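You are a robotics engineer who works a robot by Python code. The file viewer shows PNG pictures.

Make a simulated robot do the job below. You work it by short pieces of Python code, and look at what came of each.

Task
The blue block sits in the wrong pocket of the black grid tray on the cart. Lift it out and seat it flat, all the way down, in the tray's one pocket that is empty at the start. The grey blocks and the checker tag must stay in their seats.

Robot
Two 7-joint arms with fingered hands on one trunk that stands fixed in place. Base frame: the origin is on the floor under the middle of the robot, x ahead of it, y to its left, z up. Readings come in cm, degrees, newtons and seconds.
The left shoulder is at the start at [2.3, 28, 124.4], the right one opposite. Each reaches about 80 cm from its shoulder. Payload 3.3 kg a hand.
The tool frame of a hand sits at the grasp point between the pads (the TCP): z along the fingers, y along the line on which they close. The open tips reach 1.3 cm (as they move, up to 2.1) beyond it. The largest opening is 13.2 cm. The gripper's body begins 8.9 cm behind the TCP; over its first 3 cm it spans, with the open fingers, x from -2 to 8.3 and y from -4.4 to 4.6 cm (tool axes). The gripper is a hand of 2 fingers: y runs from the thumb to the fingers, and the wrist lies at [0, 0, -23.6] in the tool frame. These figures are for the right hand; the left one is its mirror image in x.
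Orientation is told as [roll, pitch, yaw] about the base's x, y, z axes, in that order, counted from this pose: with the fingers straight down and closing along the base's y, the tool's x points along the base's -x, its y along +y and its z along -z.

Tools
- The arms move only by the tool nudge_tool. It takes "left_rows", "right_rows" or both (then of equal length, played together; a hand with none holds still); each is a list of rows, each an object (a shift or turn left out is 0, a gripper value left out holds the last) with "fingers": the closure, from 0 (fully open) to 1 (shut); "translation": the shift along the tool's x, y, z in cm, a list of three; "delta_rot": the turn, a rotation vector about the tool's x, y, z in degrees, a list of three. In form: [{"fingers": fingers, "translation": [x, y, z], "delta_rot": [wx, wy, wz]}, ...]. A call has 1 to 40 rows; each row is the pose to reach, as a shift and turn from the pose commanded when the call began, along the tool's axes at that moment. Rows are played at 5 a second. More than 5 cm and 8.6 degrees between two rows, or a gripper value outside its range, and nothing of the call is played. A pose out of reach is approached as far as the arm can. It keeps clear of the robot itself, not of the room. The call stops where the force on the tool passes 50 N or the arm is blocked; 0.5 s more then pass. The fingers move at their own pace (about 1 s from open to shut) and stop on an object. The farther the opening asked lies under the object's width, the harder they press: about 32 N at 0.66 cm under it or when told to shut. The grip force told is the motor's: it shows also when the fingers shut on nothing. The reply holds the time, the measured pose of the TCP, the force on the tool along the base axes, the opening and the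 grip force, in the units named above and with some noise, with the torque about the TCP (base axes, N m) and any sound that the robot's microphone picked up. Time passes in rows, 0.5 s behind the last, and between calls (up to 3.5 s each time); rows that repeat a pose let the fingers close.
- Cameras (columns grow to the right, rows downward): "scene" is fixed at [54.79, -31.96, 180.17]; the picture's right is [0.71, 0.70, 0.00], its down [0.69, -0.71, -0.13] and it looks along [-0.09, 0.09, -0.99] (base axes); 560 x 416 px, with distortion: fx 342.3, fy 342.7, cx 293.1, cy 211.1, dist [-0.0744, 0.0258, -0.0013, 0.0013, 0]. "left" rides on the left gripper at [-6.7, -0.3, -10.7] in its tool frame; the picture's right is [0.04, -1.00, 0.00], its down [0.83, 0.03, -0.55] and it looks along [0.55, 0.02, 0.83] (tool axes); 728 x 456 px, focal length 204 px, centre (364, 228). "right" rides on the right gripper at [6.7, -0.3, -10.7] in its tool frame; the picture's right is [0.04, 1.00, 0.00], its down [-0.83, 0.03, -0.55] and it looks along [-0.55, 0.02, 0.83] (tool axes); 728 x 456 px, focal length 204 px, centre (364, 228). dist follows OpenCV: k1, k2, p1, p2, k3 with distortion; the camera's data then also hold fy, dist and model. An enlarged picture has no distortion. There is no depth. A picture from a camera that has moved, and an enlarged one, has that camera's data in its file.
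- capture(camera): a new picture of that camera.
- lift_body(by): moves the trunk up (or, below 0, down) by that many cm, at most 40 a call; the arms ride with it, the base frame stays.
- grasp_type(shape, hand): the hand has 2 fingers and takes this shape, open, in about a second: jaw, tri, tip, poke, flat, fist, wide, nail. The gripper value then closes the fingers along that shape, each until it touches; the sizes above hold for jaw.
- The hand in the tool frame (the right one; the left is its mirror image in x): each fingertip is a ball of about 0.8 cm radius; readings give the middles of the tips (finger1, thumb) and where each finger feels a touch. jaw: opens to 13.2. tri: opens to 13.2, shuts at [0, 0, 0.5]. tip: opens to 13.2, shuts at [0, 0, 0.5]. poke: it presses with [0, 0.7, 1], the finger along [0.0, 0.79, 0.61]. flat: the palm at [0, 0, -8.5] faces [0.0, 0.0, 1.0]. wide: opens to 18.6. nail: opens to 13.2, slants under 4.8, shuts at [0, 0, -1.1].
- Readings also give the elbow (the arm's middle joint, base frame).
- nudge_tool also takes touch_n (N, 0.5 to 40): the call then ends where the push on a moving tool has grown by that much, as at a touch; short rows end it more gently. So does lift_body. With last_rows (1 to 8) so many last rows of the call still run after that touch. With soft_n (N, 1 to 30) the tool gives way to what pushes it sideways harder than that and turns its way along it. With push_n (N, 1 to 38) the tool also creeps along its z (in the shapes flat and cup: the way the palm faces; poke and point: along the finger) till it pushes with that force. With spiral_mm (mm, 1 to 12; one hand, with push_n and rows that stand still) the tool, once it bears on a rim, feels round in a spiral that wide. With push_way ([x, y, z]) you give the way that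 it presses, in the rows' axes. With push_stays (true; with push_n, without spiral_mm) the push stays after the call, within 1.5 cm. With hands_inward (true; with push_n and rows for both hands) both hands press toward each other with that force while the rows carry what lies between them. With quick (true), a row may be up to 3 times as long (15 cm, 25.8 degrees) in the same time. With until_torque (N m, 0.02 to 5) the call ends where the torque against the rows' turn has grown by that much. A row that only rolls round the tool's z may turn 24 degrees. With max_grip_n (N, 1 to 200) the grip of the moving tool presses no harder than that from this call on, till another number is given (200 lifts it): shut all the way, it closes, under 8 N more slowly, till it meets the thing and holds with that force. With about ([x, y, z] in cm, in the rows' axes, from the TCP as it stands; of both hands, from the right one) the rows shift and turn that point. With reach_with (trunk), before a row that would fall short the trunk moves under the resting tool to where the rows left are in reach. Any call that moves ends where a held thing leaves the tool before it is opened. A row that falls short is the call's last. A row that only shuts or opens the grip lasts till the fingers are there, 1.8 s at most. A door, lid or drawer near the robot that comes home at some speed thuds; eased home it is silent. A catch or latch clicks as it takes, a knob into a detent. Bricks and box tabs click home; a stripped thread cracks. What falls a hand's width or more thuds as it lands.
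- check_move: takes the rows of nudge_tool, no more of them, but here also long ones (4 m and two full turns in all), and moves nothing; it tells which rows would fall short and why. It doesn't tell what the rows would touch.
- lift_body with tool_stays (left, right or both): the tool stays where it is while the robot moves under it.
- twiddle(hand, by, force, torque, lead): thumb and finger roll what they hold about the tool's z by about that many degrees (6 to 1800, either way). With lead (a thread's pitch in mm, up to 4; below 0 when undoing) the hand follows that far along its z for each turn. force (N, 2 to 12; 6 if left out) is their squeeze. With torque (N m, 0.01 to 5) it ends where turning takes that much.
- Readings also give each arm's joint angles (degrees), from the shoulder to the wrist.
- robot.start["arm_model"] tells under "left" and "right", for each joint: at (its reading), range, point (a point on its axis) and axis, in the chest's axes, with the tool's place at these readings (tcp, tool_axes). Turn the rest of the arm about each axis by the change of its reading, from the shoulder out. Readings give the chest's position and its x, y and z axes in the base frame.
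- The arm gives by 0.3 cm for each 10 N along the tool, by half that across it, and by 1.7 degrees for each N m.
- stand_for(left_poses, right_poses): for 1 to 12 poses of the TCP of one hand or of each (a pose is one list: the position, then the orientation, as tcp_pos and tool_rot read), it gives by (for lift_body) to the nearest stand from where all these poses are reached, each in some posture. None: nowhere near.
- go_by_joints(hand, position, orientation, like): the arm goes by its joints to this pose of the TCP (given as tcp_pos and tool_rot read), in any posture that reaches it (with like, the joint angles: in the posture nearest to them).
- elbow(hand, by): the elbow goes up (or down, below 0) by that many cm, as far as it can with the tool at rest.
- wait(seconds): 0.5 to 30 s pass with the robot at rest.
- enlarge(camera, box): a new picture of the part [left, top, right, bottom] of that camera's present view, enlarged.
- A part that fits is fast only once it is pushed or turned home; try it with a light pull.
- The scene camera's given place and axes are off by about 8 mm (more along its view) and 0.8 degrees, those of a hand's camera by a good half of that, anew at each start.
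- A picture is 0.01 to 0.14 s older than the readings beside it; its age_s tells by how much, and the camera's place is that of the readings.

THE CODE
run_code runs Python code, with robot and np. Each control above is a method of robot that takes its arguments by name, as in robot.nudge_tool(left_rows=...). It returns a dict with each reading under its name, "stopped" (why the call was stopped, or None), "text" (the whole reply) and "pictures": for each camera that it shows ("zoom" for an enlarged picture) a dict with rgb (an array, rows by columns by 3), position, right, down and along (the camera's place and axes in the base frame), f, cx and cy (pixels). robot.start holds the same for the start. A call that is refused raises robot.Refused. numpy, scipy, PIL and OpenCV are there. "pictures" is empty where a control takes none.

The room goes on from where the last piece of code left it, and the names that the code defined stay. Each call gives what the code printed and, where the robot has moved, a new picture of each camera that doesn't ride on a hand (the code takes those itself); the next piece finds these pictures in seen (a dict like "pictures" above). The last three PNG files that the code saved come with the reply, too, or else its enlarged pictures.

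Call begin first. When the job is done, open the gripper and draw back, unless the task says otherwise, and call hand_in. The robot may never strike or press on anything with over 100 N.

Request:
begin()

```text
The code runs in /workdir/runs/start0.
time_s: 0.0
left_tcp_pos: [28.33, -1.55, 116.16]
left_tool_rot: [0.0, -0.1, 0.0]
left_ft_force: [0.1, -0.2, 0.0]
left_moment: [-0.02, 0.01, -0.02]
left_grip_width: 13.17
left_grip_force: 0.1
left_shape: jaw
left_fingertips: [[0.0, 7.39, 0.49], [-0.04, -7.43, 0.43]]
left_joint angles: [136.6, -11.9, -91.3, 82.9, -83.7, 45.6, -83.0]
left_elbow: [21.63, 19.19, 144.4]
right_tcp_pos: [36.14, -43.86, 113.94]
right_tool_rot: [0.0, 0.1, -0.1]
right_ft_force: [-0.6, -0.1, -0.5]
right_moment: [-0.01, 0.0, 0.02]
right_grip_width: 13.19
right_grip_force: 0.0
right_shape: jaw
right_fingertips: [[-0.02, 7.41, 0.44], [0.03, -7.44, 0.52]]
right_joint angles: [-21.8, 141.9, 22.6, 96.2, -72.4, 44.9, 34.8]
right_elbow: [13.68, -45.23, 144.92]
trunk travel left (down, up): [-52.5, 23.6]
chest position: [0.74, -0.28, 124.2]
chest axes: [[0.9998, 0.0004, -0.0177], [-0.0004, 1.0, 0.0021], [0.0177, -0.0021, 0.9998]]
at 0 s; pictures: scene
```

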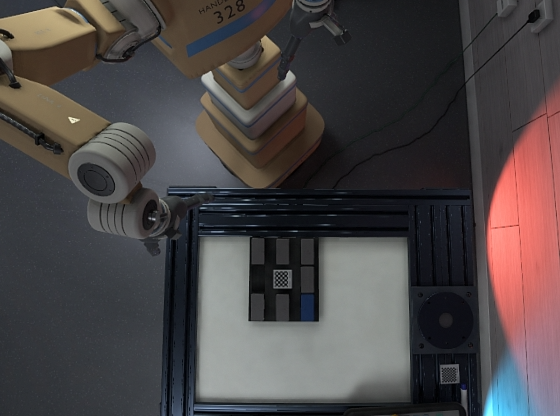

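```python
from PIL import Image
import cv2, json
def save(p,name):
    Image.fromarray(np.asarray(p['rgb']).astype(np.uint8)).save(name)
r=robot.enlarge(camera='scene',box=[230,220,340,335])
z=r['pictures']['zoom']; save(z,'z.png')
print({k:v for k,v in z.items() if k!='rgb'}, z['rgb'].shape)
for c in ['left','right']:
    r=robot.capture(camera=c); p=r['pictures'][c]; save(p,c+'.png'); print({k:v for k,v in p.items() if k!='rgb'})
print(robot.start.keys())
print(robot.start['arm_model'])
print({k:v for k,v in robot.start['pictures']['scene'].items() if k!='rgb'})
```

```text
{'position': array([ 54.79, -31.96, 180.17]), 'right': array([0.7148, 0.6993, 0.    ]), 'down': array([ 0.6936, -0.709 , -0.1274]), 'along': array([-0.0891,  0.0911, -0.9918]), 'f': 1214.1, 'cx': 309.4, 'cy': -31.6, 'age_s': 0.024} (414, 560, 3)
{'position': array([ 35.06,  -1.84, 126.84]), 'right': array([-0.0404, -0.9992, -0.    ]), 'down': array([-0.8321,  0.0337,  0.5536]), 'along': array([-0.5531,  0.0224, -0.8328]), 'f': 204.5, 'cx': 364.0, 'cy': 228.0, 'age_s': 0.042}
{'position': array([ 29.55, -44.28, 124.68]), 'right': array([-4.040e-02,  9.992e-01,  7.000e-04]), 'down': array([0.8331, 0.0333, 0.5521]), 'along': array([ 0.5516,  0.023 , -0.8338]), 'f': 204.5, 'cx': 364.0, 'cy': 228.0, 'age_s': 0.033}
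dict_keys(['stopped', 'text', 'time_s', 'left_tcp_pos', 'left_tool_rot', 'left_ft_force', 'left_moment', 'left_grip_width', 'left_grip_force', 'left_shape', 'left_fingertips', 'left_joint angles', 'left_elbow', 'right_tcp_pos', 'right_tool_rot', 'right_ft_force', 'right_moment', 'right_grip_width', 'right_grip_force', 'right_shape', 'right_fingertips', 'right_joint angles', 'right_elbow', 'trunk travel left (down, up)', 'chest position', 'chest axes', 'pictures', 'arm_model'])
{'left': {'at': [136.62, -11.87, -91.27, 82.93, -83.73, 45.58, -83.04], 'range': [[-66.0, 170.0], [-23.0, 147.0], [-147.0, 147.0], [2.0, 144.0], [-84.0, 84.0], [-115.0, 115.0], [-172.0, 172.0]], 'point': [[1.62, 21.67, 0.05], [1.62, 28.28, 0.03], [7.47, 26.5, 6.27], [20.78, 19.56, 20.35], [21.88, -0.4, 20.95], [27.0, -1.03, 16.1], [27.11, -1.05, 10.6]], 'axis': [[0.0, -1.0, 0.0021], [-0.7289, 0.0014, 0.6846], [-0.67, 0.2043, -0.7137], [0.7318, 0.0202, -0.6812], [-0.6802, 0.0822, -0.7284], [0.121, 0.9927, -0.0009], [-0.0202, 0.0034, 0.9998]], 'slides': [False, False, False, False, False, False, False], 'tcp': [27.48, -1.11, -7.53], 'tool_axes': [[-0.9998, -0.0001, -0.0202], [-0.0001, 1.0, -0.0034], [0.0202, -0.0034, -0.9998]]}, 'right': {'at': [-21.78, 141.87, 22.62, 96.19, -72.36, 44.89, 34.77], 'range': [[-66.0, 170.0], [-23.0, 147.0], [-147.0, 147.0], [2.0, 144.0], [-84.0, 84.0], [-115.0, 115.0], [-172.0, 172.0]], 'point': [[1.62, -21.16, 0.14], [1.62, -27.76, 0.15], [4.15, -33.14, 6.55], [12.73, -44.84, 21.15], [31.83, -39.22, 19.25], [34.78, -43.34, 14.31], [34.88, -43.36, 8.81]], 'axis': [[0.0, -1.0, 0.0021], [-0.9298, 0.0008, 0.3682], [0.2896, -0.6159, 0.7327], [-0.1477, 0.7276, 0.67], [0.3899, -0.5797, 0.7155], [0.8215, 0.5701, 0.0143], [0.0197, -0.0033, -0.9998]], 'slides': [False, False, False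, False, False, False, False], 'tcp': [35.24, -43.42, -9.32], 'tool_axes': [[-0.9998, 0.0002, -0.0197], [0.0003, 1.0, -0.0033], [0.0197, -0.0033, -0.9998]]}}
{'position': array([ 54.79, -31.96, 180.17]), 'right': array([0.7148, 0.6993, 0.    ]), 'down': array([ 0.6936, -0.709 , -0.1274]), 'along': array([-0.0891,  0.0911, -0.9918]), 'f': 342.3, 'cx': 293.1, 'cy': 211.1, 'fy': 342.7, 'dist': array([-0.0744,  0.0258, -0.0013,  0.0013,  0.    ]), 'model': 'radial', 'age_s': 0.024}
at 0 s; pictures: z.png, left.png, right.png
```

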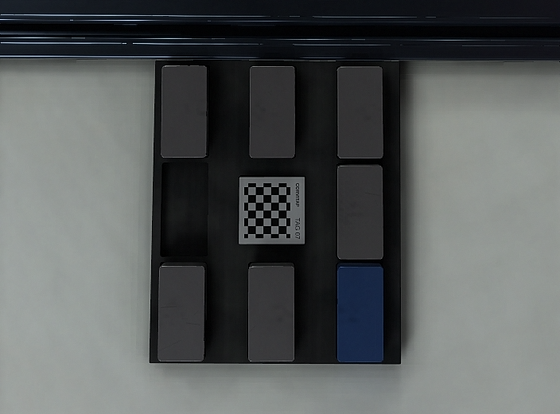

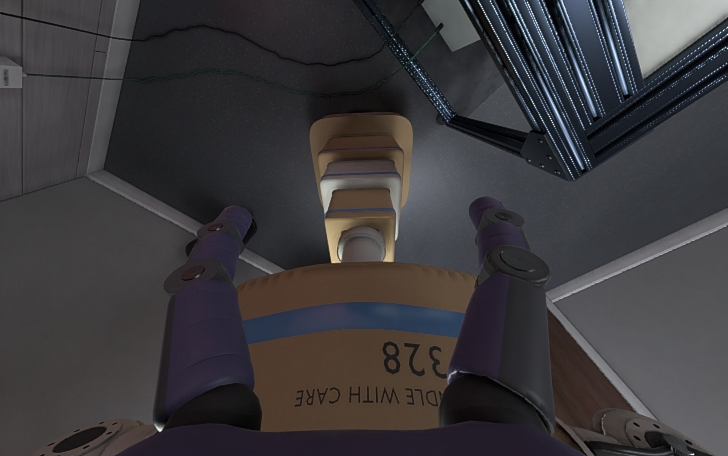

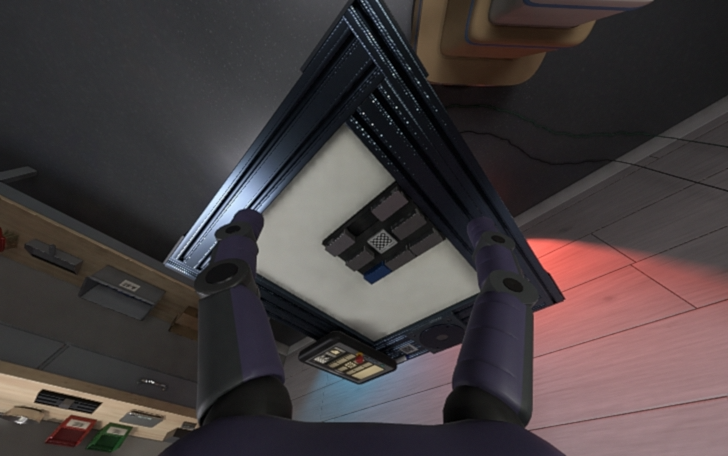

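```python
zs=z
r=robot.enlarge(camera='right',box=[310,170,460,295])
zr=r['pictures']['zoom']; save(zr,'zr.png')
print({k:v for k,v in zr.items() if k!='rgb'}, zr['rgb'].shape)
r=robot.enlarge(camera='scene',box=[150,170,490,416])
zs2=r['pictures']['zoom']; save(zs2,'zs2.png')
print({k:v for k,v in zs2.items() if k!='rgb'}, zs2['rgb'].shape)
```

```text
{'position': array([ 29.55, -44.28, 124.68]), 'right': array([-4.040e-02,  9.992e-01,  7.000e-04]), 'down': array([0.8331, 0.0333, 0.5521]), 'along': array([ 0.5516,  0.023 , -0.8338]), 'f': 746.2, 'cx': 287.4, 'cy': 211.6, 'age_s': 0.033} (456, 728, 3)
{'position': array([ 54.79, -31.96, 180.17]), 'right': array([0.7148, 0.6993, 0.    ]), 'down': array([ 0.6936, -0.709 , -0.1274]), 'along': array([-0.0891,  0.0911, -0.9918]), 'f': 541.5, 'cx': 235.4, 'cy': 70.6, 'age_s': 0.024} (414, 560, 3)
at 0 s; pictures: zr.png, zs2.png
```

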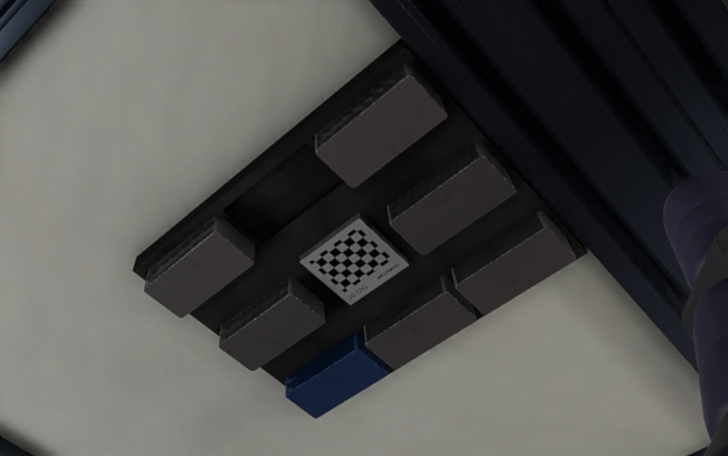

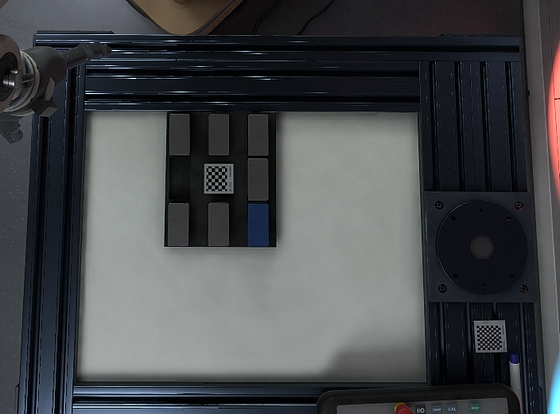

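```python
def ray(p,u,v):
    d=np.array(p['along'])+np.array(p['right'])*(u-p['cx'])/p['f']+np.array(p['down'])*(v-p['cy'])/p['f']
    return np.array(p['position'],float), d/np.linalg.norm(d)
def tri(obs):
    A=np.zeros((3,3));b=np.zeros(3)
    rs=[ray(*o) for o in obs]
    for o,d in rs:
        M=np.eye(3)-np.outer(d,d);A+=M;b+=M@o
    X=np.linalg.solve(A,b)
    return X,[np.linalg.norm(np.cross(X-o,d)) for o,d in rs]
def onz(p,u,v,zz):
    o,d=ray(p,u,v); return o+d*(zz-o[2])/d[2]
def proj(p,X):
    d=np.array(X)-np.array(p['position']); w=d@np.array(p['along'])
    return np.array([p['cx']+p['f']*(d@np.array(p['right']))/w,p['cy']+p['f']*(d@np.array(p['down']))/w])
np.set_printoptions(precision=2,suppress=True,linewidth=150)
for n,a,b in [('tagTL',(239,177),(359,217)),('tagTR',(304,177),(409,262)),('tagBR',(304,244),(350,305)),('tagBL',(239,244),(300,260)),
 ('bTL',(337,266),(357,348)),('bTR',(383,266),(388,372)),('bBR',(383,362),(316,418)),('bBL',(337,362),(286,394)),
 ('g1BL',(161,157),(316,150)),('g1BR',(206,157),(353,187)),('g1TR',(207,66),(447,116)),('trayBL',(149,363),(133,268))]:
    print(n,*tri([(zs,*a),(zr,*b)]))
```

```text
tagTL [ 53.85 -38.73  88.11] [np.float64(0.31446090509744146), np.float64(0.3144609050974631)]
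tagTR [ 57.34 -35.3   87.74] [np.float64(0.27414133387175654), np.float64(0.2741413338717456)]
tagBR [ 60.73 -38.76  88.05] [np.float64(0.21918049480347276), np.float64(0.2191804948034809)]
tagBL [ 57.27 -42.14  88.04] [np.float64(0.2184672215524257), np.float64(0.218467221552429)]
bTL [ 63.5  -38.12  89.06] [np.float64(0.22341969989940005), np.float64(0.22341969989939692)]
bTR [ 65.97 -35.78  88.7 ] [np.float64(0.22176229563140917), np.float64(0.22176229563141295)]
bBR [ 70.64 -40.52  88.81] [np.float64(0.044307669305313026), np.float64(0.04430766930530964)]
bBL [ 68.21 -42.8   88.91] [np.float64(0.015424191530828982), np.float64(0.015424191530833048)]
g1BL [ 48.71 -41.63  89.49] [np.float64(0.3161916959277214), np.float64(0.3161916959277368)]
g1BR [ 51.1  -39.37  89.21] [np.float64(0.3602736577659473), np.float64(0.3602736577659615)]
g1TR [ 46.5  -34.67  89.08] [np.float64(0.5053434484993411), np.float64(0.5053434484993434)]
trayBL [ 58.53 -52.69  87.81] [np.float64(0.019773382004797106), np.float64(0.019773382004802522)]
at 0 s; pictures: none, as the robot has not moved
```

```python
print(onz(zs,184,210,87.5), onz(zs,360,314,89))
for yaw in [-45.6,134.4]:
    for hand in ['right','left']:
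        for poses in ([[67.1,-39.3,88,0,0,yaw]],[[53,-45,88,0,0,yaw]],[[67.1,-39.3,88,0,0,yaw],[67.1,-39.3,96,0,0,yaw],[53,-45,88,0,0,yaw],[53,-45,96,0,0,yaw]]):
            try:
                r=robot.stand_for(**{hand+'_poses':poses}); print(hand,yaw,len(poses),poses[0],r['text'])
            except Exception as e: print(hand,yaw,e)
```

```text
[ 52.52 -43.09  87.5 ] [ 67.04 -39.19  89.  ]
right -45.6 1 [67.1, -39.3, 88, 0, 0, -45.6] by: None
right -45.6 1 [53, -45, 88, 0, 0, -45.6] by: -20.0
right -45.6 4 [67.1, -39.3, 88, 0, 0, -45.6] by: None
left -45.6 1 [67.1, -39.3, 88, 0, 0, -45.6] by: None
left -45.6 1 [53, -45, 88, 0, 0, -45.6] by: None
left -45.6 4 [67.1, -39.3, 88, 0, 0, -45.6] by: None
right 134.4 1 [67.1, -39.3, 88, 0, 0, 134.4] by: None
right 134.4 1 [53, -45, 88, 0, 0, 134.4] by: -20.0
right 134.4 4 [67.1, -39.3, 88, 0, 0, 134.4] by: None
left 134.4 1 [67.1, -39.3, 88, 0, 0, 134.4] by: None
left 134.4 1 [53, -45, 88, 0, 0, 134.4] by: None
left 134.4 4 [67.1, -39.3, 88, 0, 0, 134.4] by: None
at 0 s; pictures: scene
```

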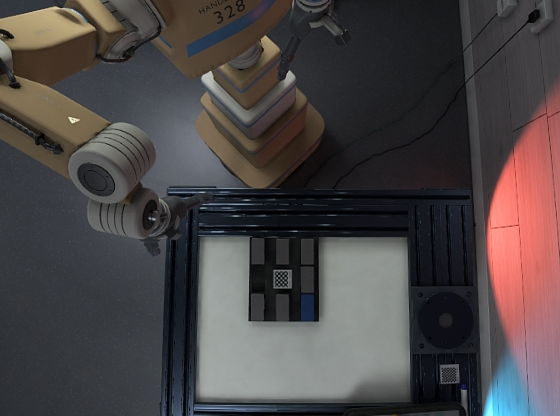

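```python
from scipy.spatial.transform import Rotation as Rot
R0=np.diag([-1.,1,-1])
def R_of(rpy): return Rot.from_euler('xyz',rpy,degrees=True).as_matrix()@R0
def rpy_of(R): return Rot.from_matrix(R@R0).as_euler('xyz',degrees=True)
print(R_of([0,-30,-45.6]))
for yaw,sg in [(-45.6,-1),(134.4,1)]:
  for t in [10,15,20,25,30,35,40,45,50]:
    out=[]
    for poses in ([[67.1,-39.3,88,0,sg*t,yaw]],[[52.5,-43.1,88,0,sg*t,yaw]],[[67.1,-39.3,87.5,0,sg*t,yaw],[67.1,-39.3,94,0,sg*t,yaw],[52.5,-43.1,87.5,0,sg*t,yaw],[52.5,-43.1,94,0,sg*t,yaw]]):
        r=robot.stand_for(right_poses=poses); out.append(r['text'])
    print(yaw,t,out)
```

```text
[[-0.61  0.71  0.35]
 [ 0.62  0.7  -0.36]
 [-0.5   0.   -0.87]]
-45.6 10 ['by: None', 'by: -20.0', 'by: None']
-45.6 15 ['by: None', 'by: -20.0', 'by: None']
-45.6 20 ['by: None', 'by: -10.0', 'by: None']
-45.6 25 ['by: None', 'by: -10.0', 'by: None']
-45.6 30 ['by: None', 'by: 0.0', 'by: None']
-45.6 35 ['by: None', 'by: 0.0', 'by: None']
-45.6 40 ['by: -20.0', 'by: 0.0', 'by: -20.0']
-45.6 45 ['by: -20.0', 'by: 0.0', 'by: -20.0']
-45.6 50 ['by: -30.0', 'by: 0.0', 'by: -20.0']
134.4 10 ['by: None', 'by: -20.0', 'by: None']
134.4 15 ['by: None', 'by: -20.0', 'by: None']
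134.4 20 ['by: None', 'by: -10.0', 'by: None']
134.4 25 ['by: None', 'by: -10.0', 'by: None']
134.4 30 ['by: None', 'by: 0.0', 'by: None']
134.4 35 ['by: None', 'by: 0.0', 'by: None']
134.4 40 ['by: -20.0', 'by: 0.0', 'by: -20.0']
134.4 45 ['by: -20.0', 'by: 0.0', 'by: -20.0']
134.4 50 ['by: -30.0', 'by: 0.0', 'by: -20.0']
at 0 s; pictures: scene
```

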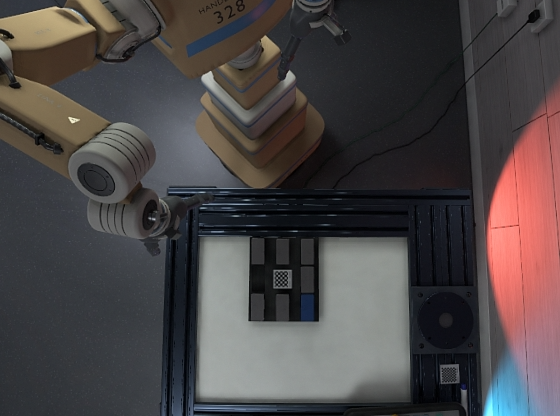

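```python
def bright(p,name,g=0.55):
    a=np.asarray(p['rgb']).astype(float)/255
    Image.fromarray((255*a**g).astype(np.uint8)).save(name)
r=robot.enlarge(camera='right',box=[270,0,450,150]); a=r['pictures']['zoom']; bright(a,'a.png')
r=robot.enlarge(camera='scene',box=[155,175,265,260]); b=r['pictures']['zoom']; bright(b,'b.png')
r=robot.enlarge(camera='right',box=[420,180,600,340]); c=r['pictures']['zoom']; bright(c,'c.png')
```

```text
at 0 s; pictures: a.png, b.png, c.png
```

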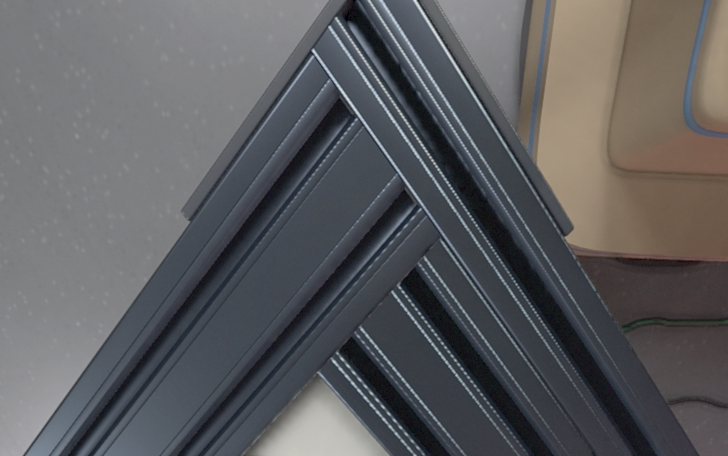

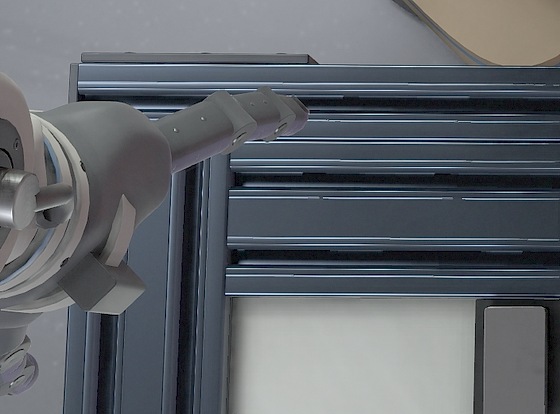

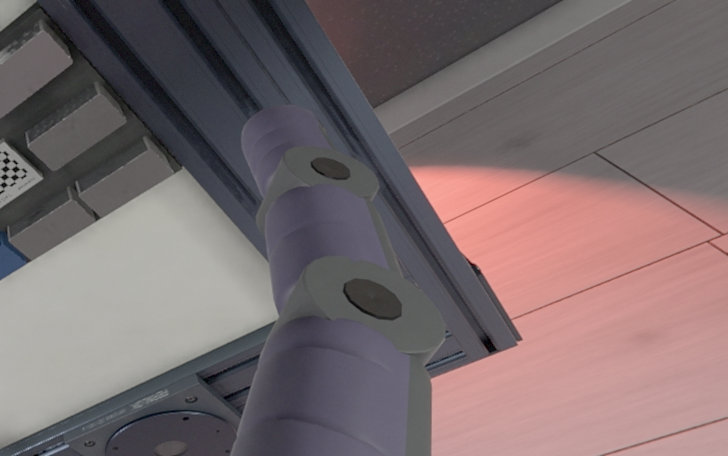

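```python
print('inner',*tri([(a,318,373),(b,225,296)]))
print('joint',*tri([(a,441,240),(b,231,140)]))
print('plate',*tri([(a,573,233),(b,310,54)]))
AM=robot.start['arm_model']['right']
def fk(q,chest=None,AM=AM):
    R=np.eye(3);t=np.zeros(3);pts=[]
    for i in range(7):
        p=np.array(AM['point'][i]);ax=np.array(AM['axis'][i]);ax=ax/np.linalg.norm(ax)
        pts.append(R@p+t)
        Ri=Rot.from_rotvec(ax*np.radians(q[i]-AM['at'][i])).as_matrix()
        t=R@(p-Ri@p)+t;R=R@Ri
    P=R@np.array(AM['tcp'])+t; Rt=R@np.array(AM['tool_axes']).T
    if chest is not None:
        c,C=chest; P=c+C@P;Rt=C@Rt;pts=[c+C@p for p in pts]
    return P,Rt,np.array(pts)
def chest_of(r): return np.array(r['chest position']),np.array(r['chest axes']).T
s=robot.start
print(fk(s['right_joint angles'],chest_of(s)))
from scipy.optimize import least_squares
rng=np.array(AM['range'])
def ik(P,R,chest,q0,w=0.002):
    def f(q):
        p,r,_=fk(q,chest)
        return np.r_[p-P,np.degrees(Rot.from_matrix(r@R.T).as_rotvec())*0.3,w*(q-q0)]
    s=least_squares(f,np.clip(q0,rng[:,0]+1.1,rng[:,1]-1.1),bounds=(rng[:,0]+1,rng[:,1]-1))
    return s.x,np.linalg.norm(s.fun[:6])
c0,C0=chest_of(s)
ch=(c0+[0,0,-20],C0)
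rs=np.random.RandomState(0)
for yaw,sg in [(-45.6,-1),(134.4,1)]:
    print(yaw)
    for k in range(14):
        q0=rs.uniform(rng[:,0],rng[:,1])
        q,e=ik(np.array([67.1,-39.3,88]),R_of([0,sg*42,yaw]),ch,q0)
        if e<1: print(q,round(e,2),fk(q,ch)[2][3])
```

```text
inner [ 33.4  -46.56  89.68] [np.float64(0.47047311914193646), np.float64(0.4704731191419338)]
joint [ 27.37 -40.62  88.54] [np.float64(0.7786505245006732), np.float64(0.7786505245006787)]
plate [ 26.56 -34.02  86.46] [np.float64(0.8220006212772353), np.float64(0.8220006212772172)]
(array([ 35.8 , -43.68, 114.15]), array([[-1.,  0.,  0.],
       [ 0.,  1., -0.],
       [-0., -0., -1.]]), array([[  2.37, -21.44, 124.27],
       [  2.37, -28.04, 124.26],
       [  5.02, -33.43, 130.61],
       [ 13.87, -45.15, 145.03],
       [ 32.93, -39.52, 142.79],
       [ 35.79, -43.63, 137.79],
       [ 35.78, -43.64, 132.29]]))
-45.6
[ 75.24  13.14 -30.    44.59 -18.77 -86.46 -20.26] 0.0 [ 30.66 -33.27  98.92]
[ 91.61  10.53 -51.4   19.14 -53.35 -64.58  17.06] 0.01 [ 31.39 -31.18 106.42]
[105.87 -14.12 123.32  40.74  30.79  36.5  171.  ] 0.01 [ 30.61 -23.22 110.24]
[105.87 -14.1  123.34  40.71  30.79  36.53 171.  ] 0.0 [ 30.61 -23.23 110.24]
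[ 74.14  12.72 -29.92  45.88 -11.71 -87.15 -26.59] 0.0 [ 30.59 -33.07  98.37]
[ 86.18  12.89 -41.19  28.64 -47.89 -74.33   9.46] 0.0 [ 31.26 -32.71 104.05]
[ 72.72  10.08 -31.1   45.62  13.61 -87.01 -48.81] 0.0 [ 30.63 -31.69  97.58]
[110.91 -12.46 146.    46.57   4.42  38.9  147.02] 0.01 [ 30.21 -23.29 111.94]
[ 101.94   -1.33 -146.     16.87  -62.89   17.13   74.26] 0.57 [ 31.36 -25.77 107.57]
[ 90.61  -5.95  -2.45   3.    52.44 -51.61 -91.05] 0.01 [ 31.34 -24.89 106.98]
[ 101.58  -11.04  107.88   29.1    47.5    33.49 -171.  ] 0.0 [ 31.13 -25.1  108.84]
134.4
[107.13 -14.16 128.17  42.65  25.42  37.39 -14.13] 0.0 [ 30.49 -23.06 110.66]
[ 89.12  -5.91  -3.64   6.06  53.4  -53.39  87.89] 0.0 [ 31.4  -24.85 106.22]
[ 99.91  -5.5  104.15  15.94  54.11  35.63  18.42] 0.01 [ 31.37 -27.97 108.2 ]
[  85.88   12.99  -40.72   29.14  -47.52  -74.78 -171.  ] 0.01 [ 31.25 -32.78 103.91]
[107.05 -14.19 127.78  42.59  25.84  37.26 -13.74] 0.01 [ 30.5  -23.06 110.64]
[ 80.95  -2.99 -16.49  22.08  52.33 -67.56  90.86] 0.02 [ 31.45 -25.71 101.96]
[ 74.16  12.7  -29.93  45.83 -11.61 -87.14 153.32] 0.0 [ 30.59 -33.06  98.38]
[ 72.97  11.63 -30.44  46.68   1.28 -87.55 142.01] 0.01 [ 30.55 -32.5   97.75]
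[102.42 -12.13 110.88  32.33  44.25  34.04   5.12] 0.0 [ 31.01 -24.49 109.11]
[ 101.99   -1.3  -146.     16.98  -62.87   17.11 -105.69] 0.57 [ 31.36 -25.79 107.59]
at 0 s; pictures: none, as the robot has not moved
```

```python
for dz in [-15,-20,-25]:
  ch=(c0+[0,0,dz],C0)
  for t in [40,44]:
    print(dz,t)
    q=np.array([107,-14,128,43,25,37,-14.])
    for P in [[67.1,-39.3,87.5],[67.1,-39.3,94],[60,-41,94],[52.5,-43.1,94],[52.5,-43.1,87.5],[55,-41,102]]:
        q,e=ik(np.array(P),R_of([0,t,134.4]),ch,q); print('  ',P,q,round(e,2),fk(q,ch)[2][3])
```

```text
-15 40
   [67.1, -39.3, 87.5] [100.91 -12.16 129.54  39.01  22.99  36.23 -13.36] 0.0 [ 31.17 -24.02 112.56]
   [67.1, -39.3, 94] [108.04 -11.12 130.72  37.98  26.87  42.02 -14.92] 0.0 [ 30.61 -24.51 116.08]
   [60, -41, 94] [121.99 -22.   136.4   76.94  19.48  22.9  -28.11] 0.0 [ 27.17 -18.93 121.86]
   [52.5, -43.1, 94] [134.72 -22.   146.   101.33  11.5   10.27 -39.79] 0.04 [ 23.89 -18.59 126.71]
   [52.5, -43.1, 87.5] [125.15 -22.   146.   101.08   9.69   2.3  -35.58] 0.15 [ 26.49 -18.59 122.89]
   [55, -41, 102] [141.14 -22.   146.    90.31  13.46  26.6  -39.86] 0.01 [ 21.8  -18.59 129.  ]
-15 44
   [67.1, -39.3, 87.5] [100.59 -16.83 126.44  45.85  19.9   30.64 -12.56] 0.0 [ 30.78 -21.77 112.44]
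   [67.1, -39.3, 94] [108.12 -16.37 126.83  45.97  24.45  35.34 -14.3 ] 0.0 [ 30.17 -21.99 116.14]
   [60, -41, 94] [124.51 -22.   144.82  81.19   7.43  19.17 -33.04] 0.0 [ 26.63 -18.63 122.65]
   [52.5, -43.1, 94] [134.62 -22.   146.   103.19  10.68   6.08 -40.27] 0.89 [ 23.92 -18.59 126.67]
   [52.5, -43.1, 87.5] [124.74 -22.   146.   102.7    8.63  -1.88 -35.71] 0.99 [ 26.58 -18.59 122.71]
   [55, -41, 102] [141.29 -22.   146.    91.79  12.69  23.48 -40.6 ] 0.94 [ 21.75 -18.59 129.05]
-20 40
   [67.1, -39.3, 87.5] [106.57 -11.62 130.32  38.84  26.02  40.31 -14.61] 0.0 [ 30.75 -24.27 110.36]
   [67.1, -39.3, 94] [112.22  -8.33 134.02  32.59  27.73  49.71 -17.24] 0.0 [ 30.2  -25.82 113.05]
   [60, -41, 94] [125.81 -22.   132.05  73.93  26.3   28.34 -26.77] 0.0 [ 26.23 -19.07 118.64]
   [52.5, -43.1, 94] [140.74 -22.   144.85  99.38  13.62  17.45 -42.1 ] 0.0 [ 21.93 -18.63 123.9 ]
   [52.5, -43.1, 87.5] [132.63 -22.   146.   101.52  11.2    8.29 -38.92] 0.09 [ 24.51 -18.59 120.91]
   [55, -41, 102] [145.02 -20.94 144.39  85.16  16.11  34.57 -40.81] 0.0 [ 20.5  -19.17 125.46]
-20 44
   [67.1, -39.3, 87.5] [106.47 -16.7  126.52  46.4   23.59  33.95 -13.81] 0.0 [ 30.32 -21.84 110.34]
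   [67.1, -39.3, 94] [112.96 -14.27 128.18  42.16  27.19  41.37 -15.57] 0.0 [ 29.69 -23.01 113.48]
   [60, -41, 94] [129.49 -22.   142.64  79.36  11.46  24.98 -34.19] 0.0 [ 25.36 -18.71 119.78]
   [52.5, -43.1, 94] [141.22 -22.   146.   101.64  11.38  13.28 -42.93] 0.7 [ 21.77 -18.59 124.03]
   [52.5, -43.1, 87.5] [132.46 -22.   146.   103.34  10.34   4.07 -39.33] 0.93 [ 24.56 -18.59 120.84]
   [55, -41, 102] [145.87 -22.   146.    88.21  12.5   30.54 -42.15] 0.43 [ 20.11 -18.59 125.54]
-25 40
   [67.1, -39.3, 87.5] [111.2   -9.4  132.95  34.86  27.44  47.04 -16.66] 0.0 [ 30.3  -25.31 107.58]
   [67.1, -39.3, 94] [114.21  -4.01 141.82  22.35  21.92  61.42 -24.87] 0.0 [ 30.04 -27.74 108.8 ]
   [60, -41, 94] [131.51 -19.14 135.34  69.66  25.13  36.23 -30.09] 0.0 [ 25.04 -20.36 116.1 ]
   [52.5, -43.1, 94] [145.21 -22.   142.23  95.43  17.19  25.26 -43.13] 0.0 [ 20.3  -18.73 120.44]
   [52.5, -43.1, 87.5] [139.1  -22.   145.39 100.19  12.79  15.2  -41.53] 0.0 [ 22.49 -18.61 118.32]
   [55, -41, 102] [148.32 -18.39 144.74  77.99  16.39  43.5  -42.45] 0.0 [ 19.45 -20.39 121.76]
-25 44
   [67.1, -39.3, 87.5] [111.54 -15.08 127.36  43.59  26.79  39.27 -14.89] 0.0 [ 29.83 -22.63 107.81]
   [67.1, -39.3, 94] [116.58 -10.3  131.95  34.16  27.78  50.37 -17.93] 0.0 [ 29.34 -24.89 110.17]
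   [60, -41, 94] [132.69 -22.   137.84  75.13  18.35  31.39 -32.88] 0.0 [ 24.41 -18.88 116.2 ]
   [52.5, -43.1, 94] [146.79 -22.   146.    98.63  11.47  20.91 -44.98] 0.37 [ 19.76 -18.59 120.82]
   [52.5, -43.1, 87.5] [139.34 -22.   146.   102.28  11.24  11.05 -42.2 ] 0.77 [ 22.41 -18.59 118.38]
   [55, -41, 102] [149.03 -21.71 144.59  82.83  13.94  37.89 -42.8 ] 0.0 [ 18.91 -18.78 121.56]
at 0 s; pictures: none, as the robot has not moved
```

```python
ch=(c0+[0,0,-20],C0)
def marg(q): return np.min(np.minimum(q-rng[:,0],rng[:,1]-q))
for P,t in [([52.5,-43.1,88],40),([67.1,-39.3,88],40)]:
    sols=[]
    for k in range(60):
        q0=rs.uniform(rng[:,0],rng[:,1])
        q,e=ik(np.array(P),R_of([0,t,134.4]),ch,q0)
        if e<0.1: sols.append(q)
    sols.sort(key=lambda q:q[2])
    print(P)
    last=None
    for q in sols:
        if last is None or np.abs(q-last).max()>8:
            print('  ',q.round(0),round(marg(q)),fk(q,ch)[2][3].round(0)); last=q
```

```text
[52.5, -43.1, 88]
   [ 133.   25. -146.   96.  -64.   -5.  -74.] 1 [ 24. -39. 121.]
   [ 125.   33. -128.   93.  -77.  -13.  -80.] 7 [ 25. -42. 117.]
   [ 120.   35. -120.   92.  -83.  -16.  -82.] 1 [ 25. -43. 115.]
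   [-57. 146.  55.  93. -80. -14. -81.] 1 [ 25. -42. 116.]
   [133. -22. 146. 101.  11.   9. -39.] 1 [ 24. -19. 121.]
[67.1, -39.3, 88]
   [  93.    9.  -48.   14.  -49.  -65. -169.] 3 [ 31. -31. 107.]
   [ 80.  13. -31.  36. -32. -83. 171.] 1 [ 31. -33. 102.]
   [ 74.   8. -29.  42.  17. -86. 127.] 29 [ 31. -31.  98.]
   [ 74.  10. -29.  43.   8. -87. 134.] 28 [ 31. -32.  98.]
   [ 75.  11. -28.  43.   0. -87. 141.] 28 [ 31. -32.  99.]
   [ 75.   6. -28.  38.  28. -84. 116.] 29 [ 31. -30.  99.]
   [ 75.  12. -28.  43.  -9. -87. 150.] 22 [ 31. -33.  99.]
   [ 76.   4. -27.  35.  34. -82. 110.] 27 [ 31. -29.  99.]
   [ 80.   0. -22.  26.  44. -75. 100.] 23 [ 31. -27. 101.]
   [ 84.  -3. -15.  18.  49. -68.  94.] 16 [ 32. -26. 103.]
   [ 89.  -5.  -8.   7.  49. -59.  93.] 5 [ 31. -25. 106.]
   [101.  -3. 115.  14.  49.  44.  11.] 12 [ 31. -29. 108.]
   [ 98.   2. 123.   3.  47.  53.   9.] 1 [ 31. -32. 106.]
   [107. -11. 130.  39.  26.  41. -15.] 12 [ 31. -24. 111.]
   [110. -11. 146.  43.   7.  42. -32.] 1 [ 30. -24. 112.]
at 0 s; pictures: none, as the robot has not moved
```

```python
state={'r':robot.start}
def pose(hand,r=None):
    r=r or state['r']
    return np.array(r[hand+'_tcp_pos'],float),R_of(r[hand+'_tool_rot'])
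def rows_to(P0,Ra,P1,Rb,step=3.0,astep=6.0,fingers=None,n=None):
    d=Ra.T@(np.array(P1)-P0); w=np.degrees(Rot.from_matrix(Ra.T@Rb).as_rotvec())
    n=n or max(1,int(np.ceil(max(np.linalg.norm(d)/step,np.linalg.norm(w)/astep))))
    rows=[]
    for i in range(1,n+1):
        row={'translation':(d*i/n).tolist(),'delta_rot':(w*i/n).tolist()}
        if fingers is not None: row['fingers']=fingers
        rows.append(row)
    return rows
def show(r,hand='right'):
    state['r']=r
    print('t',r['time_s'],'stopped',r['stopped'],'| pos',r[hand+'_tcp_pos'],'rot',r[hand+'_tool_rot'],'F',r[hand+'_ft_force'],'M',r[hand+'_moment'],'w',r[hand+'_grip_width'],'gf',r[hand+'_grip_force'],'q',r[hand+'_joint angles'])
P,R=pose('left')
rows=rows_to(P,R,P+[2,24,0],R)
print(robot.check_move(left_rows=rows)['text'])
```

```text
every row is in reach
left fingertips at the last pose, as now bent (base frame): [[30.2, 30.0, 115.7], [30.2, 15.1, 115.7]]
at 0 s; pictures: scene
```

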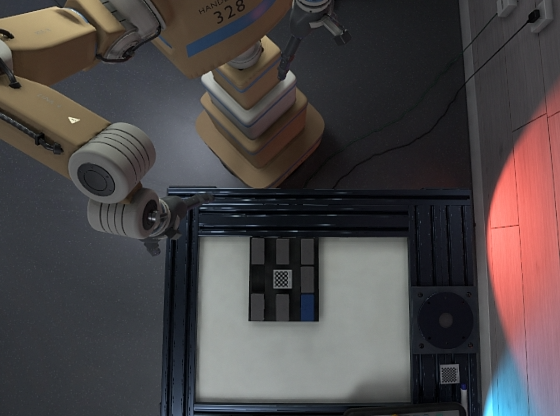

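```python
r=robot.nudge_tool(left_rows=rows); show(r,'left')
q,e=ik(np.array([58,-41,122.]),R_of([0,38,134.4]),(c0,C0),np.array([130,-18,138,80,20,25,-30.])); print(q,e)
try:
    r=robot.go_by_joints(hand='right',position=[58,-41,122],orientation=[0,38,134.4],like=q.tolist()); show(r); print(r['text'])
except robot.Refused as e: print('refused',e)
```

```text
t 2.3 stopped None | pos [30.15, 22.54, 116.26] rot [-0.1, 0.0, 0.0] F [0.8, 0.6, 0.3] M [0.04, 0.0, 0.0] w 13.17 gf 0.1 q [149.7, 30.5, -113.6, 119.1, -73.3, 47.4, -94.9]
[137.58 -17.85 137.99  71.33  25.3   40.82 -33.46] 0.0006389913956874505
refused it found no way there; nothing moved
at 2 s; pictures: scene
```

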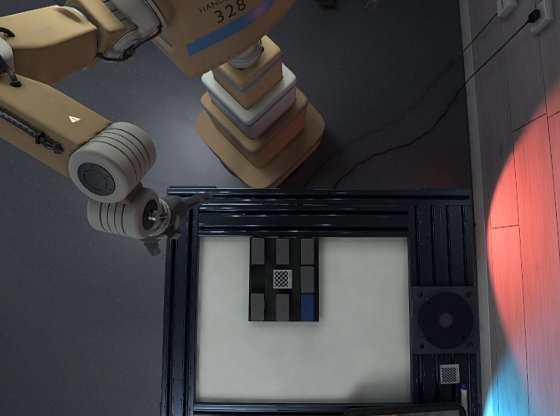

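```python
r=robot.lift_body(by=-20,tool_stays='right'); show(r); print(r['text'])
```

```text
t 3.6 stopped None | pos [36.06, -43.98, 114.11] rot [0.1, 0.1, -0.1] F [0.3, -0.3, 0.4] M [0.0, -0.01, -0.02] w 13.19 gf 0.0 q [-19.5, 146.3, 22.4, 88.5, -79.6, 51.3, 25.9]
time_s: 3.6
left_tcp_pos: [30.46, 22.5, 111.63]
left_tool_rot: [0.1, 0.0, 0.0]
left_ft_force: [-1.3, 0.0, 0.5]
left_moment: [0.0, -0.01, 0.02]
left_grip_width: 13.17
left_grip_force: 0.0
left_shape: jaw
left_fingertips: [[0.0, 7.39, 0.49], [-0.04, -7.43, 0.43]]
left_joint angles: [150.9, 30.1, -114.8, 119.4, -71.9, 47.4, -94.3]
left_elbow: [17.03, 40.55, 142.53]
right_tcp_pos: [36.06, -43.98, 114.11]
right_tool_rot: [0.1, 0.1, -0.1]
right_ft_force: [0.3, -0.3, 0.4]
right_moment: [0.0, -0.01, -0.02]
right_grip_width: 13.19
right_grip_force: 0.0
right_shape: jaw
right_fingertips: [[-0.02, 7.41, 0.44], [0.03, -7.44, 0.52]]
right_joint angles: [-19.5, 146.3, 22.4, 88.5, -79.6, 51.3, 25.9]
right_elbow: [14.05, -43.2, 142.33]
right hand out of reach, approached as far as the arm can: row 1
trunk travel left (down, up): [-48.0, 28.1]
chest position: [0.88, -0.13, 120.1]
chest axes: [[0.9996, 0.0, -0.0269], [0.0, 1.0, 0.0007], [0.0269, -0.0007, 0.9996]]
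at 4 s; pictures: scene
```

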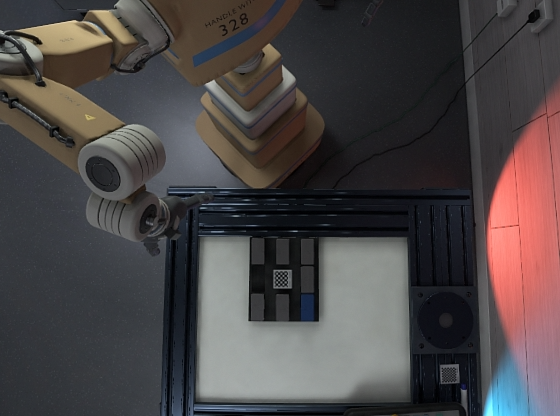

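```python
from scipy.optimize import minimize
def best(P,R,ch,q0):
    def con(x):
        p,r,_=fk(x[:7],ch); return np.r_[p-P,np.degrees(Rot.from_matrix(r@R.T).as_rotvec())*0.3]
    s=minimize(lambda x:-x[7],np.r_[q0,0],method='SLSQP',constraints=[{'type':'eq','fun':con},{'type':'ineq','fun':lambda x:np.r_[x[:7]-rng[:,0]-x[7],rng[:,1]-x[:7]-x[7]]}],options={'maxiter':60})
    return s.x[:7],s.x[7],np.linalg.norm(con(s.x))
import time
t0=time.time()
for name,qa,qb in [('up+',[107,-11,130,39,26,41,-15],[133,-22,146,101,11,9,-39]),('up-',[102,-1.3,-146,17,-63,17,-106],[125,33,-128,93,-77,-13,-80])]:
  for dz in [-12,-20]:
    ch=(c0+[0,0,dz],C0)
    for t in [34,37,40,46,52]:
        o=[]
        for P,q0 in [([67.1,-39.3,88],qa),([52.5,-43.1,88],qb)]:
            q,m,e=best(np.array(P),R_of([0,t,134.4]),ch,np.array(q0,float)); o.append(f'{q.round(0)} m={m:.1f} e={e:.2f}')
        print(name,dz,t,*o)
print(time.time()-t0)
```

```text
up+ -12 34 [ 93.  -0. 138.  15.  25.  51. -14.] m=8.6 e=0.00 [121. -19. 143.  96.  15.   6. -35.] m=3.7 e=0.00
up+ -12 37 [ 94.  -4. 124.  21.  34.  42.  -1.] m=18.6 e=0.00 [121. -21. 145.  98.  12.   3. -35.] m=2.2 e=0.00
up+ -12 40 [ 92.  -6. 109.  19.  44.  34.  13.] m=16.9 e=0.00 [121. -22. 146. 100.   8.  -0. -33.] m=0.7 e=0.00
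up+ -12 46 [100. -16. 140.  48.   2.  29. -25.] m=6.9 e=0.00 [120. -25. 149. 104.   0.  -6. -30.] m=-2.1 e=0.00
up+ -12 52 [ 99. -19. 143.  53.  -8.  23. -27.] m=4.0 e=0.00 [118. -28. 152. 106.  -9. -11. -25.] m=-4.6 e=0.00
up+ -20 34 [102.  -0. 142.  16.  26.  58. -18.] m=5.0 e=0.00 [133. -19. 143.  96.  18.  16. -40.] m=3.9 e=0.00
up+ -20 37 [103.  -3. 129.  20.  38.  50.  -5.] m=17.9 e=0.00 [133. -21. 145.  99.  14.  13. -40.] m=2.3 e=0.00
up+ -20 40 [102.  -5. 115.  20.  48.  41.   8.] m=17.6 e=0.00 [133. -22. 146. 102.  11.   9. -39.] m=0.8 e=0.00
up+ -20 46 [110. -17. 141.  52.   6.  33. -28.] m=6.3 e=0.00 [133. -25. 149. 106.   4.   2. -37.] m=-2.1 e=0.00
up+ -20 52 [111. -20. 144.  58.  -4.  27. -31.] m=3.0 e=0.00 [132. -28. 152. 109.  -3.  -5. -33.] m=-4.8 e=0.00
up- -12 34 [  93.   -2. -190.   15.  -24.   51.  -63.] m=-43.2 e=0.00 [ 116.   33. -131.   89.  -68.  -12.  -82.] m=15.6 e=0.00
up- -12 37 [  93.   -3. -182.   17.  -36.   43.  -73.] m=-34.9 e=0.00 [ 116.   33. -132.   91.  -69.  -16.  -79.] m=15.1 e=0.00
up- -12 40 [  93.   -4. -173.   18.  -44.   35.  -81.] m=-26.4 e=0.00 [ 115.   32. -133.   93.  -70.  -20.  -75.] m=14.4 e=0.00
up- -12 46 [  91.   -3. -150.   15.  -57.   11.  -98.] m=-2.6 e=0.00 [ 114.   29. -135.   97.  -72.  -27.  -68.] m=12.4 e=0.00
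up- -12 52 [  82.   16.  -75.   37.  -52.  -59. -140.] m=32.1 e=0.00 [ 113.   26. -137.   99.  -74.  -33.  -60.] m=9.7 e=0.00
up- -20 34 [ 101.   -3. -191.   17.  -26.   58.  -67.] m=-44.2 e=0.00 [ 128.   31. -135.   89.  -72.   -2.  -84.] m=12.4 e=0.00
up- -20 37 [ 102.   -4. -183.   19.  -38.   50.  -77.] m=-36.3 e=0.00 [ 128.   31. -135.   92.  -72.   -6.  -81.] m=12.1 e=0.00
up- -20 40 [ 102.   -4. -175.   20.  -47.   41.  -85.] m=-27.8 e=0.00 [ 128.   30. -135.   94.  -72.   -9.  -78.] m=11.6 e=0.00
up- -20 46 [ 101.   -3. -149.   17.  -62.   16. -103.] m=-2.3 e=0.00 [ 127.   28. -137.   99.  -74.  -16.  -71.] m=10.3 e=0.00
up- -20 52 [ 103.    4. -129.   32.  -66.  -12. -104.] m=17.9 e=0.00 [ 126.   26. -139.  103.  -76.  -23.  -63.] m=8.3 e=0.00
5.892502784729004
at 4 s; pictures: none, as the robot has not moved
```

```python
ch=chest_of(state['r'])
qa=np.array(state['r']['right_joint angles'])
qb,m,e=best(np.array([62,-41,116.]),R_of([0,35,134.4]),ch,np.array([125,-15,138,70,25,30,-30.])); print(qb,m,e)
for s_ in np.linspace(0,1,11):
    q=qa+(qb-qa)*s_; P,R,pts=fk(q,ch); print(round(s_,1),q.round(0),'tcp',P.round(0),'z',R[:,2].round(2),'elb',pts[3].round(0),'wr',pts[5].round(0))
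```

```text
[119.88  -2.92 118.68  26.11  63.92  47.65   5.53] 20.07882921525107 1.8431747491303267e-09
0.0 [-20. 146.  22.  88. -80.  51.  26.] tcp [ 36. -44. 114.] z [ 0. -0. -1.] elb [ 14. -43. 142.] wr [ 36. -44. 138.]
0.1 [ -6. 131.  32.  82. -65.  51.  24.] tcp [ 43. -41. 128.] z [ 0.52  0.36 -0.77] elb [  7. -49. 140.] wr [ 30. -49. 146.]
0.2 [  8. 116.  42.  76. -51.  51.  22.] tcp [ 40. -42. 147.] z [ 0.79  0.59 -0.18] elb [  3. -53. 135.] wr [ 22. -56. 151.]
0.3 [ 22. 102.  51.  70. -37.  50.  20.] tcp [ 27. -50. 162.] z [0.63 0.6  0.49] elb [  1. -56. 128.] wr [ 12. -64. 151.]
0.4 [ 36.  87.  61.  64. -22.  50.  18.] tcp [  7. -63. 165.] z [0.14 0.38 0.91] elb [  3. -57. 122.] wr [  4. -72. 143.]
0.5 [50. 72. 71. 57. -8. 49. 16.] tcp [ -7. -78. 153.] z [-0.43  0.01  0.9 ] elb [  8. -56. 117.] wr [  3. -79. 131.]
0.6 [64. 57. 80. 51.  7. 49. 14.] tcp [ -7. -89. 131.] z [-0.77 -0.39  0.5 ] elb [ 15. -54. 114.] wr [ 11. -80. 119.]
0.7 [78. 42. 90. 45. 21. 49. 12.] tcp [  8. -91. 111.] z [-0.75 -0.66 -0.06] elb [ 22. -49. 116.] wr [ 25. -76. 112.]
0.8 [92. 27. 99. 39. 35. 48. 10.] tcp [ 31. -82. 101.] z [-0.42 -0.74 -0.53] elb [ 27. -44. 120.] wr [ 41. -65. 114.]
0.9 [106.  12. 109.  32.  50.  48.   8.] tcp [ 52. -64. 105.] z [ 0.03 -0.63 -0.78] elb [ 30. -37. 126.] wr [ 51. -49. 123.]
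1.0 [120.  -3. 119.  26.  64.  48.   6.] tcp [ 62. -41. 116.] z [ 0.4  -0.41 -0.82] elb [ 29. -29. 133.] wr [ 53. -31. 135.]
at 4 s; pictures: none, as the robot has not moved
```

```python
axs=np.array(AM['axis']);axs/=np.linalg.norm(axs,axis=1)[:,None];pts0=np.array(AM['point']);at=np.array(AM['at'])
def fkb(Q,ch):
    n=len(Q);R=np.tile(np.eye(3),(n,1,1));t=np.zeros((n,3));pts=[]
    for i in range(7):
        p=pts0[i];pts.append(R@p+t)
        Ri=Rot.from_rotvec(np.radians(Q[:,i]-at[i])[:,None]*axs[i]).as_matrix()
        t=np.einsum('nij,nj->ni',R,p-Ri@p)+t;R=R@Ri
    P=R@np.array(AM['tcp'])+t;Rt=R@np.array(AM['tool_axes']).T
    c,C=ch
    return P@C.T+c,C@Rt,np.stack(pts,1)@C.T+c
def plan(way,N=16):
    way=np.array(way,float); s=np.linspace(0,len(way)-1,N+1)
    Q0=np.stack([np.interp(s,np.arange(len(way)),way[:,j]) for j in range(7)],1)
    def f(x):
        Q=np.vstack([way[0],x.reshape(-1,7),way[-1]])
        Qm=np.vstack([Q,(Q[1:]+Q[:-1])/2])
        P,R,pts=fkb(Qm,ch); W=pts[:,5]; E=pts[:,3]
        h=lambda a:np.maximum(a,0)
        return np.r_[0.1*np.diff(Q,axis=0).ravel(),0.3*np.diff(P[:N+1],axis=0).ravel(),3*h(114-P[:,2]),3*h(P[:,2]-155),3*h(-72-P[:,1]),3*h(P[:,1]+30),3*h(30-P[:,0]),3*h(P[:,0]-75),3*h(114-W[:,2]),3*h(-70-W[:,1]),3*h(20-W[:,0])]
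    lo=np.tile(rng[:,0]+6,N-1);hi=np.tile(rng[:,1]-6,N-1)
    s=least_squares(f,np.clip(Q0[1:-1].ravel(),lo+.1,hi-.1),bounds=(lo,hi),max_nfev=60)
    return np.vstack([way[0],s.x.reshape(-1,7),way[-1]]),s.cost
qb2,e=ik(np.array([60,-41,118.]),R_of([0,35,134.4]),ch,np.array([130,-10,132,50,35,45,-20.]));print(qb2,e)
for way in [[qa,[40,90,-50,90,-40,50,0],[110,30,-100,60,-40,20,0],[105,10,-40,10,-20,0,0],[105,5,60,10,20,20,0],qb2],[qa,[45,90,20,30,-30,70,20],[100,30,60,15,20,50,0],qb2]]:
    Q,cost=plan(way); print(cost)
    P,R,pts=fkb(Q,ch)
    for i in range(len(Q)): print(i,Q[i].round(0),'tcp',P[i].round(0),'z',R[i][:,2].round(2),'elb',pts[i,3].round(0),'wr',pts[i,5].round(0))
    globals().setdefault('plans',[]).append(Q)
```

```text
[131.63 -12.12 131.78  55.02  39.03  47.57 -22.13] 0.0001831030625213649
42.404263100651576
0 [-20. 146.  22.  88. -80.  51.  26.] tcp [ 36. -44. 114.] z [ 0. -0. -1.] elb [ 14. -43. 142.] wr [ 36. -44. 138.]
1 [-10. 130.  23.  85. -75.  50.  23.] tcp [ 38. -45. 117.] z [ 0.27  0.26 -0.93] elb [  9. -49. 139.] wr [ 32. -51. 139.]
2 [ -1. 114.  24.  82. -71.  48.  20.] tcp [ 40. -47. 120.] z [ 0.51  0.47 -0.72] elb [  6. -54. 133.] wr [ 28. -58. 137.]
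3 [  8.  98.  26.  80. -66.  47.  17.] tcp [ 42. -49. 123.] z [ 0.68  0.6  -0.41] elb [  4. -57. 126.] wr [ 26. -63. 133.]
4 [ 16.  82.  27.  76. -61.  45.  14.] tcp [ 44. -50. 126.] z [ 0.76  0.65 -0.04] elb [  6. -57. 118.] wr [ 26. -66. 127.]
5 [ 26.  66.  28.  73. -56.  43.  11.] tcp [ 47. -52. 129.] z [0.74 0.59 0.32] elb [  9. -55. 111.] wr [ 29. -66. 121.]
6 [ 35.  50.  31.  69. -51.  41.   8.] tcp [ 49. -53. 131.] z [0.64 0.44 0.62] elb [ 14. -51. 107.] wr [ 34. -64. 117.]
7 [ 44.  35.  34.  65. -45.  40.   5.] tcp [ 51. -55. 134.] z [0.5  0.22 0.84] elb [ 20. -46. 105.] wr [ 39. -60. 114.]
8 [ 54.  20.  40.  60. -38.  39.   2.] tcp [ 53. -56. 136.] z [ 0.35 -0.09  0.93] elb [ 25. -39. 106.] wr [ 45. -54. 114.]
9 [ 63.   5.  49.  55. -29.  42.  -1.] tcp [ 55. -57. 135.] z [ 0.22 -0.43  0.87] elb [ 29. -33. 108.] wr [ 50. -47. 114.]
10 [ 73.  -6.  60.  51. -20.  46.  -4.] tcp [ 57. -57. 133.] z [ 0.16 -0.72  0.68] elb [ 31. -27. 112.] wr [ 54. -40. 117.]
11 [ 84. -14.  72.  48. -10.  49.  -7.] tcp [ 59. -56. 130.] z [ 0.15 -0.9   0.4 ] elb [ 31. -24. 117.] wr [ 55. -35. 121.]
12 [ 95. -17.  85.  45.   1.  51. -10.] tcp [ 60. -55. 128.] z [ 0.18 -0.98  0.1 ] elb [ 31. -22. 122.] wr [ 56. -32. 125.]
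13 [106. -17.  98.  44.  12.  52. -13.] tcp [ 61. -54. 125.] z [ 0.24 -0.95 -0.21] elb [ 30. -22. 127.] wr [ 55. -31. 130.]
14 [116. -17. 110.  46.  22.  51. -16.] tcp [ 61. -50. 123.] z [ 0.31 -0.83 -0.47] elb [ 29. -22. 131.] wr [ 54. -30. 134.]
15 [125. -16. 121.  51.  31.  50. -19.] tcp [ 61. -46. 120.] z [ 0.36 -0.65 -0.67] elb [ 27. -22. 135.] wr [ 52. -30. 136.]
16 [132. -12. 132.  55.  39.  48. -22.] tcp [ 60. -41. 118.] z [ 0.4  -0.41 -0.82] elb [ 26. -24. 137.] wr [ 51. -31. 137.]
42.4042629856785
0 [-20. 146.  22.  88. -80.  51.  26.] tcp [ 36. -44. 114.] z [ 0. -0. -1.] elb [ 14. -43. 142.] wr [ 36. -44. 138.]
1 [-10. 130.  23.  85. -75.  50.  23.] tcp [ 38. -45. 117.] z [ 0.27  0.26 -0.93] elb [  9. -49. 139.] wr [ 32. -51. 139.]
2 [ -1. 114.  24.  82. -71.  48.  20.] tcp [ 40. -47. 120.] z [ 0.51  0.47 -0.72] elb [  6. -54. 133.] wr [ 28. -58. 137.]
3 [  8.  98.  26.  80. -66.  47.  17.] tcp [ 42. -49. 123.] z [ 0.68  0.6  -0.41] elb [  4. -57. 126.] wr [ 26. -63. 133.]
4 [ 16.  82.  27.  76. -61.  45.  14.] tcp [ 44. -50. 126.] z [ 0.76  0.65 -0.04] elb [  6. -57. 118.] wr [ 26. -66. 127.]
5 [ 26.  66.  28.  73. -56.  43.  11.] tcp [ 47. -52. 129.] z [0.74 0.59 0.32] elb [  9. -55. 111.] wr [ 29. -66. 121.]
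6 [ 35.  50.  31.  69. -51.  41.   8.] tcp [ 49. -53. 131.] z [0.64 0.44 0.63] elb [ 14. -51. 107.] wr [ 34. -64. 117.]
7 [ 44.  35.  34.  65. -45.  40.   5.] tcp [ 51. -55. 134.] z [0.5  0.22 0.84] elb [ 20. -46. 105.] wr [ 39. -60. 114.]
8 [ 54.  20.  40.  60. -38.  39.   2.] tcp [ 53. -56. 136.] z [ 0.34 -0.09  0.93] elb [ 25. -39. 106.] wr [ 45. -54. 114.]
9 [ 63.   5.  49.  55. -29.  42.  -1.] tcp [ 55. -57. 135.] z [ 0.22 -0.43  0.87] elb [ 29. -33. 108.] wr [ 50. -47. 114.]
10 [ 73.  -6.  60.  51. -20.  46.  -4.] tcp [ 57. -57. 133.] z [ 0.16 -0.72  0.68] elb [ 31. -27. 112.] wr [ 54. -40. 117.]
11 [ 84. -14.  72.  48. -10.  49.  -7.] tcp [ 59. -56. 130.] z [ 0.15 -0.9   0.4 ] elb [ 31. -24. 117.] wr [ 55. -35. 121.]
12 [ 95. -17.  85.  45.   1.  51. -10.] tcp [ 60. -55. 128.] z [ 0.18 -0.98  0.1 ] elb [ 31. -22. 122.] wr [ 56. -32. 125.]
13 [106. -17.  98.  44.  12.  52. -13.] tcp [ 61. -54. 125.] z [ 0.24 -0.95 -0.21] elb [ 30. -22. 127.] wr [ 55. -31. 130.]
14 [116. -17. 110.  46.  22.  51. -16.] tcp [ 61. -50. 123.] z [ 0.31 -0.83 -0.47] elb [ 29. -22. 131.] wr [ 54. -30. 134.]
15 [125. -16. 121.  51.  31.  50. -19.] tcp [ 61. -46. 120.] z [ 0.36 -0.65 -0.67] elb [ 27. -22. 135.] wr [ 52. -30. 136.]
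16 [132. -12. 132.  55.  39.  48. -22.] tcp [ 60. -41. 118.] z [ 0.4  -0.41 -0.82] elb [ 26. -24. 137.] wr [ 51. -31. 137.]
at 4 s; pictures: none, as the robot has not moved
```

```python
Q=plans[0]
r=robot.lift_body(by=6); show(r); print(r['chest position'])
def goq(q):
    ch=chest_of(state['r']); P,R,_=fk(q,ch)
    r=robot.go_by_joints(hand='right',position=P.tolist(),orientation=rpy_of(R).tolist(),like=list(map(float,q)))
    show(r); print('   wanted',q.round(0),'elbow',r['right_elbow'],'chest',r['chest position']); return r
for i in [3,6,8]:
    r=goq(Q[i])
    if r['stopped'] or np.abs(np.array(r['right_joint angles'])-Q[i]).max()>20: break
```

```text
t 4.9 stopped None | pos [36.13, -43.83, 119.98] rot [0.1, 0.2, -0.1] F [-0.3, 0.8, -0.4] M [-0.01, -0.02, -0.01] w 13.19 gf 0.0 q [-21.1, 146.4, 23.4, 87.3, -80.8, 51.2, 25.0]
[0.63, -0.14, 125.93]
t 7.6 stopped None | pos [42.25, -48.66, 129.3] rot [56.2, -44.1, -23.7] F [0.2, 1.4, 0.0] M [0.02, -0.02, 0.01] w 13.19 gf 0.1 q [9.4, 97.3, 25.9, 80.7, -67.8, 45.5, 17.2]
   wanted [  8.  98.  26.  80. -66.  47.  17.] elbow [4.06, -56.95, 131.32] chest [0.47, -0.26, 125.93]
Traceback (most recent call last):
  File "code16", line 9, in <module>
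    r=goq(Q[i])
  File "code16", line 6, in goq
    r=robot.go_by_joints(hand='right',position=P.tolist(),orientation=rpy_of(R).tolist(),like=list(map(float,q)))
Refused: it found no way there; nothing moved
at 8 s; pictures: scene
```

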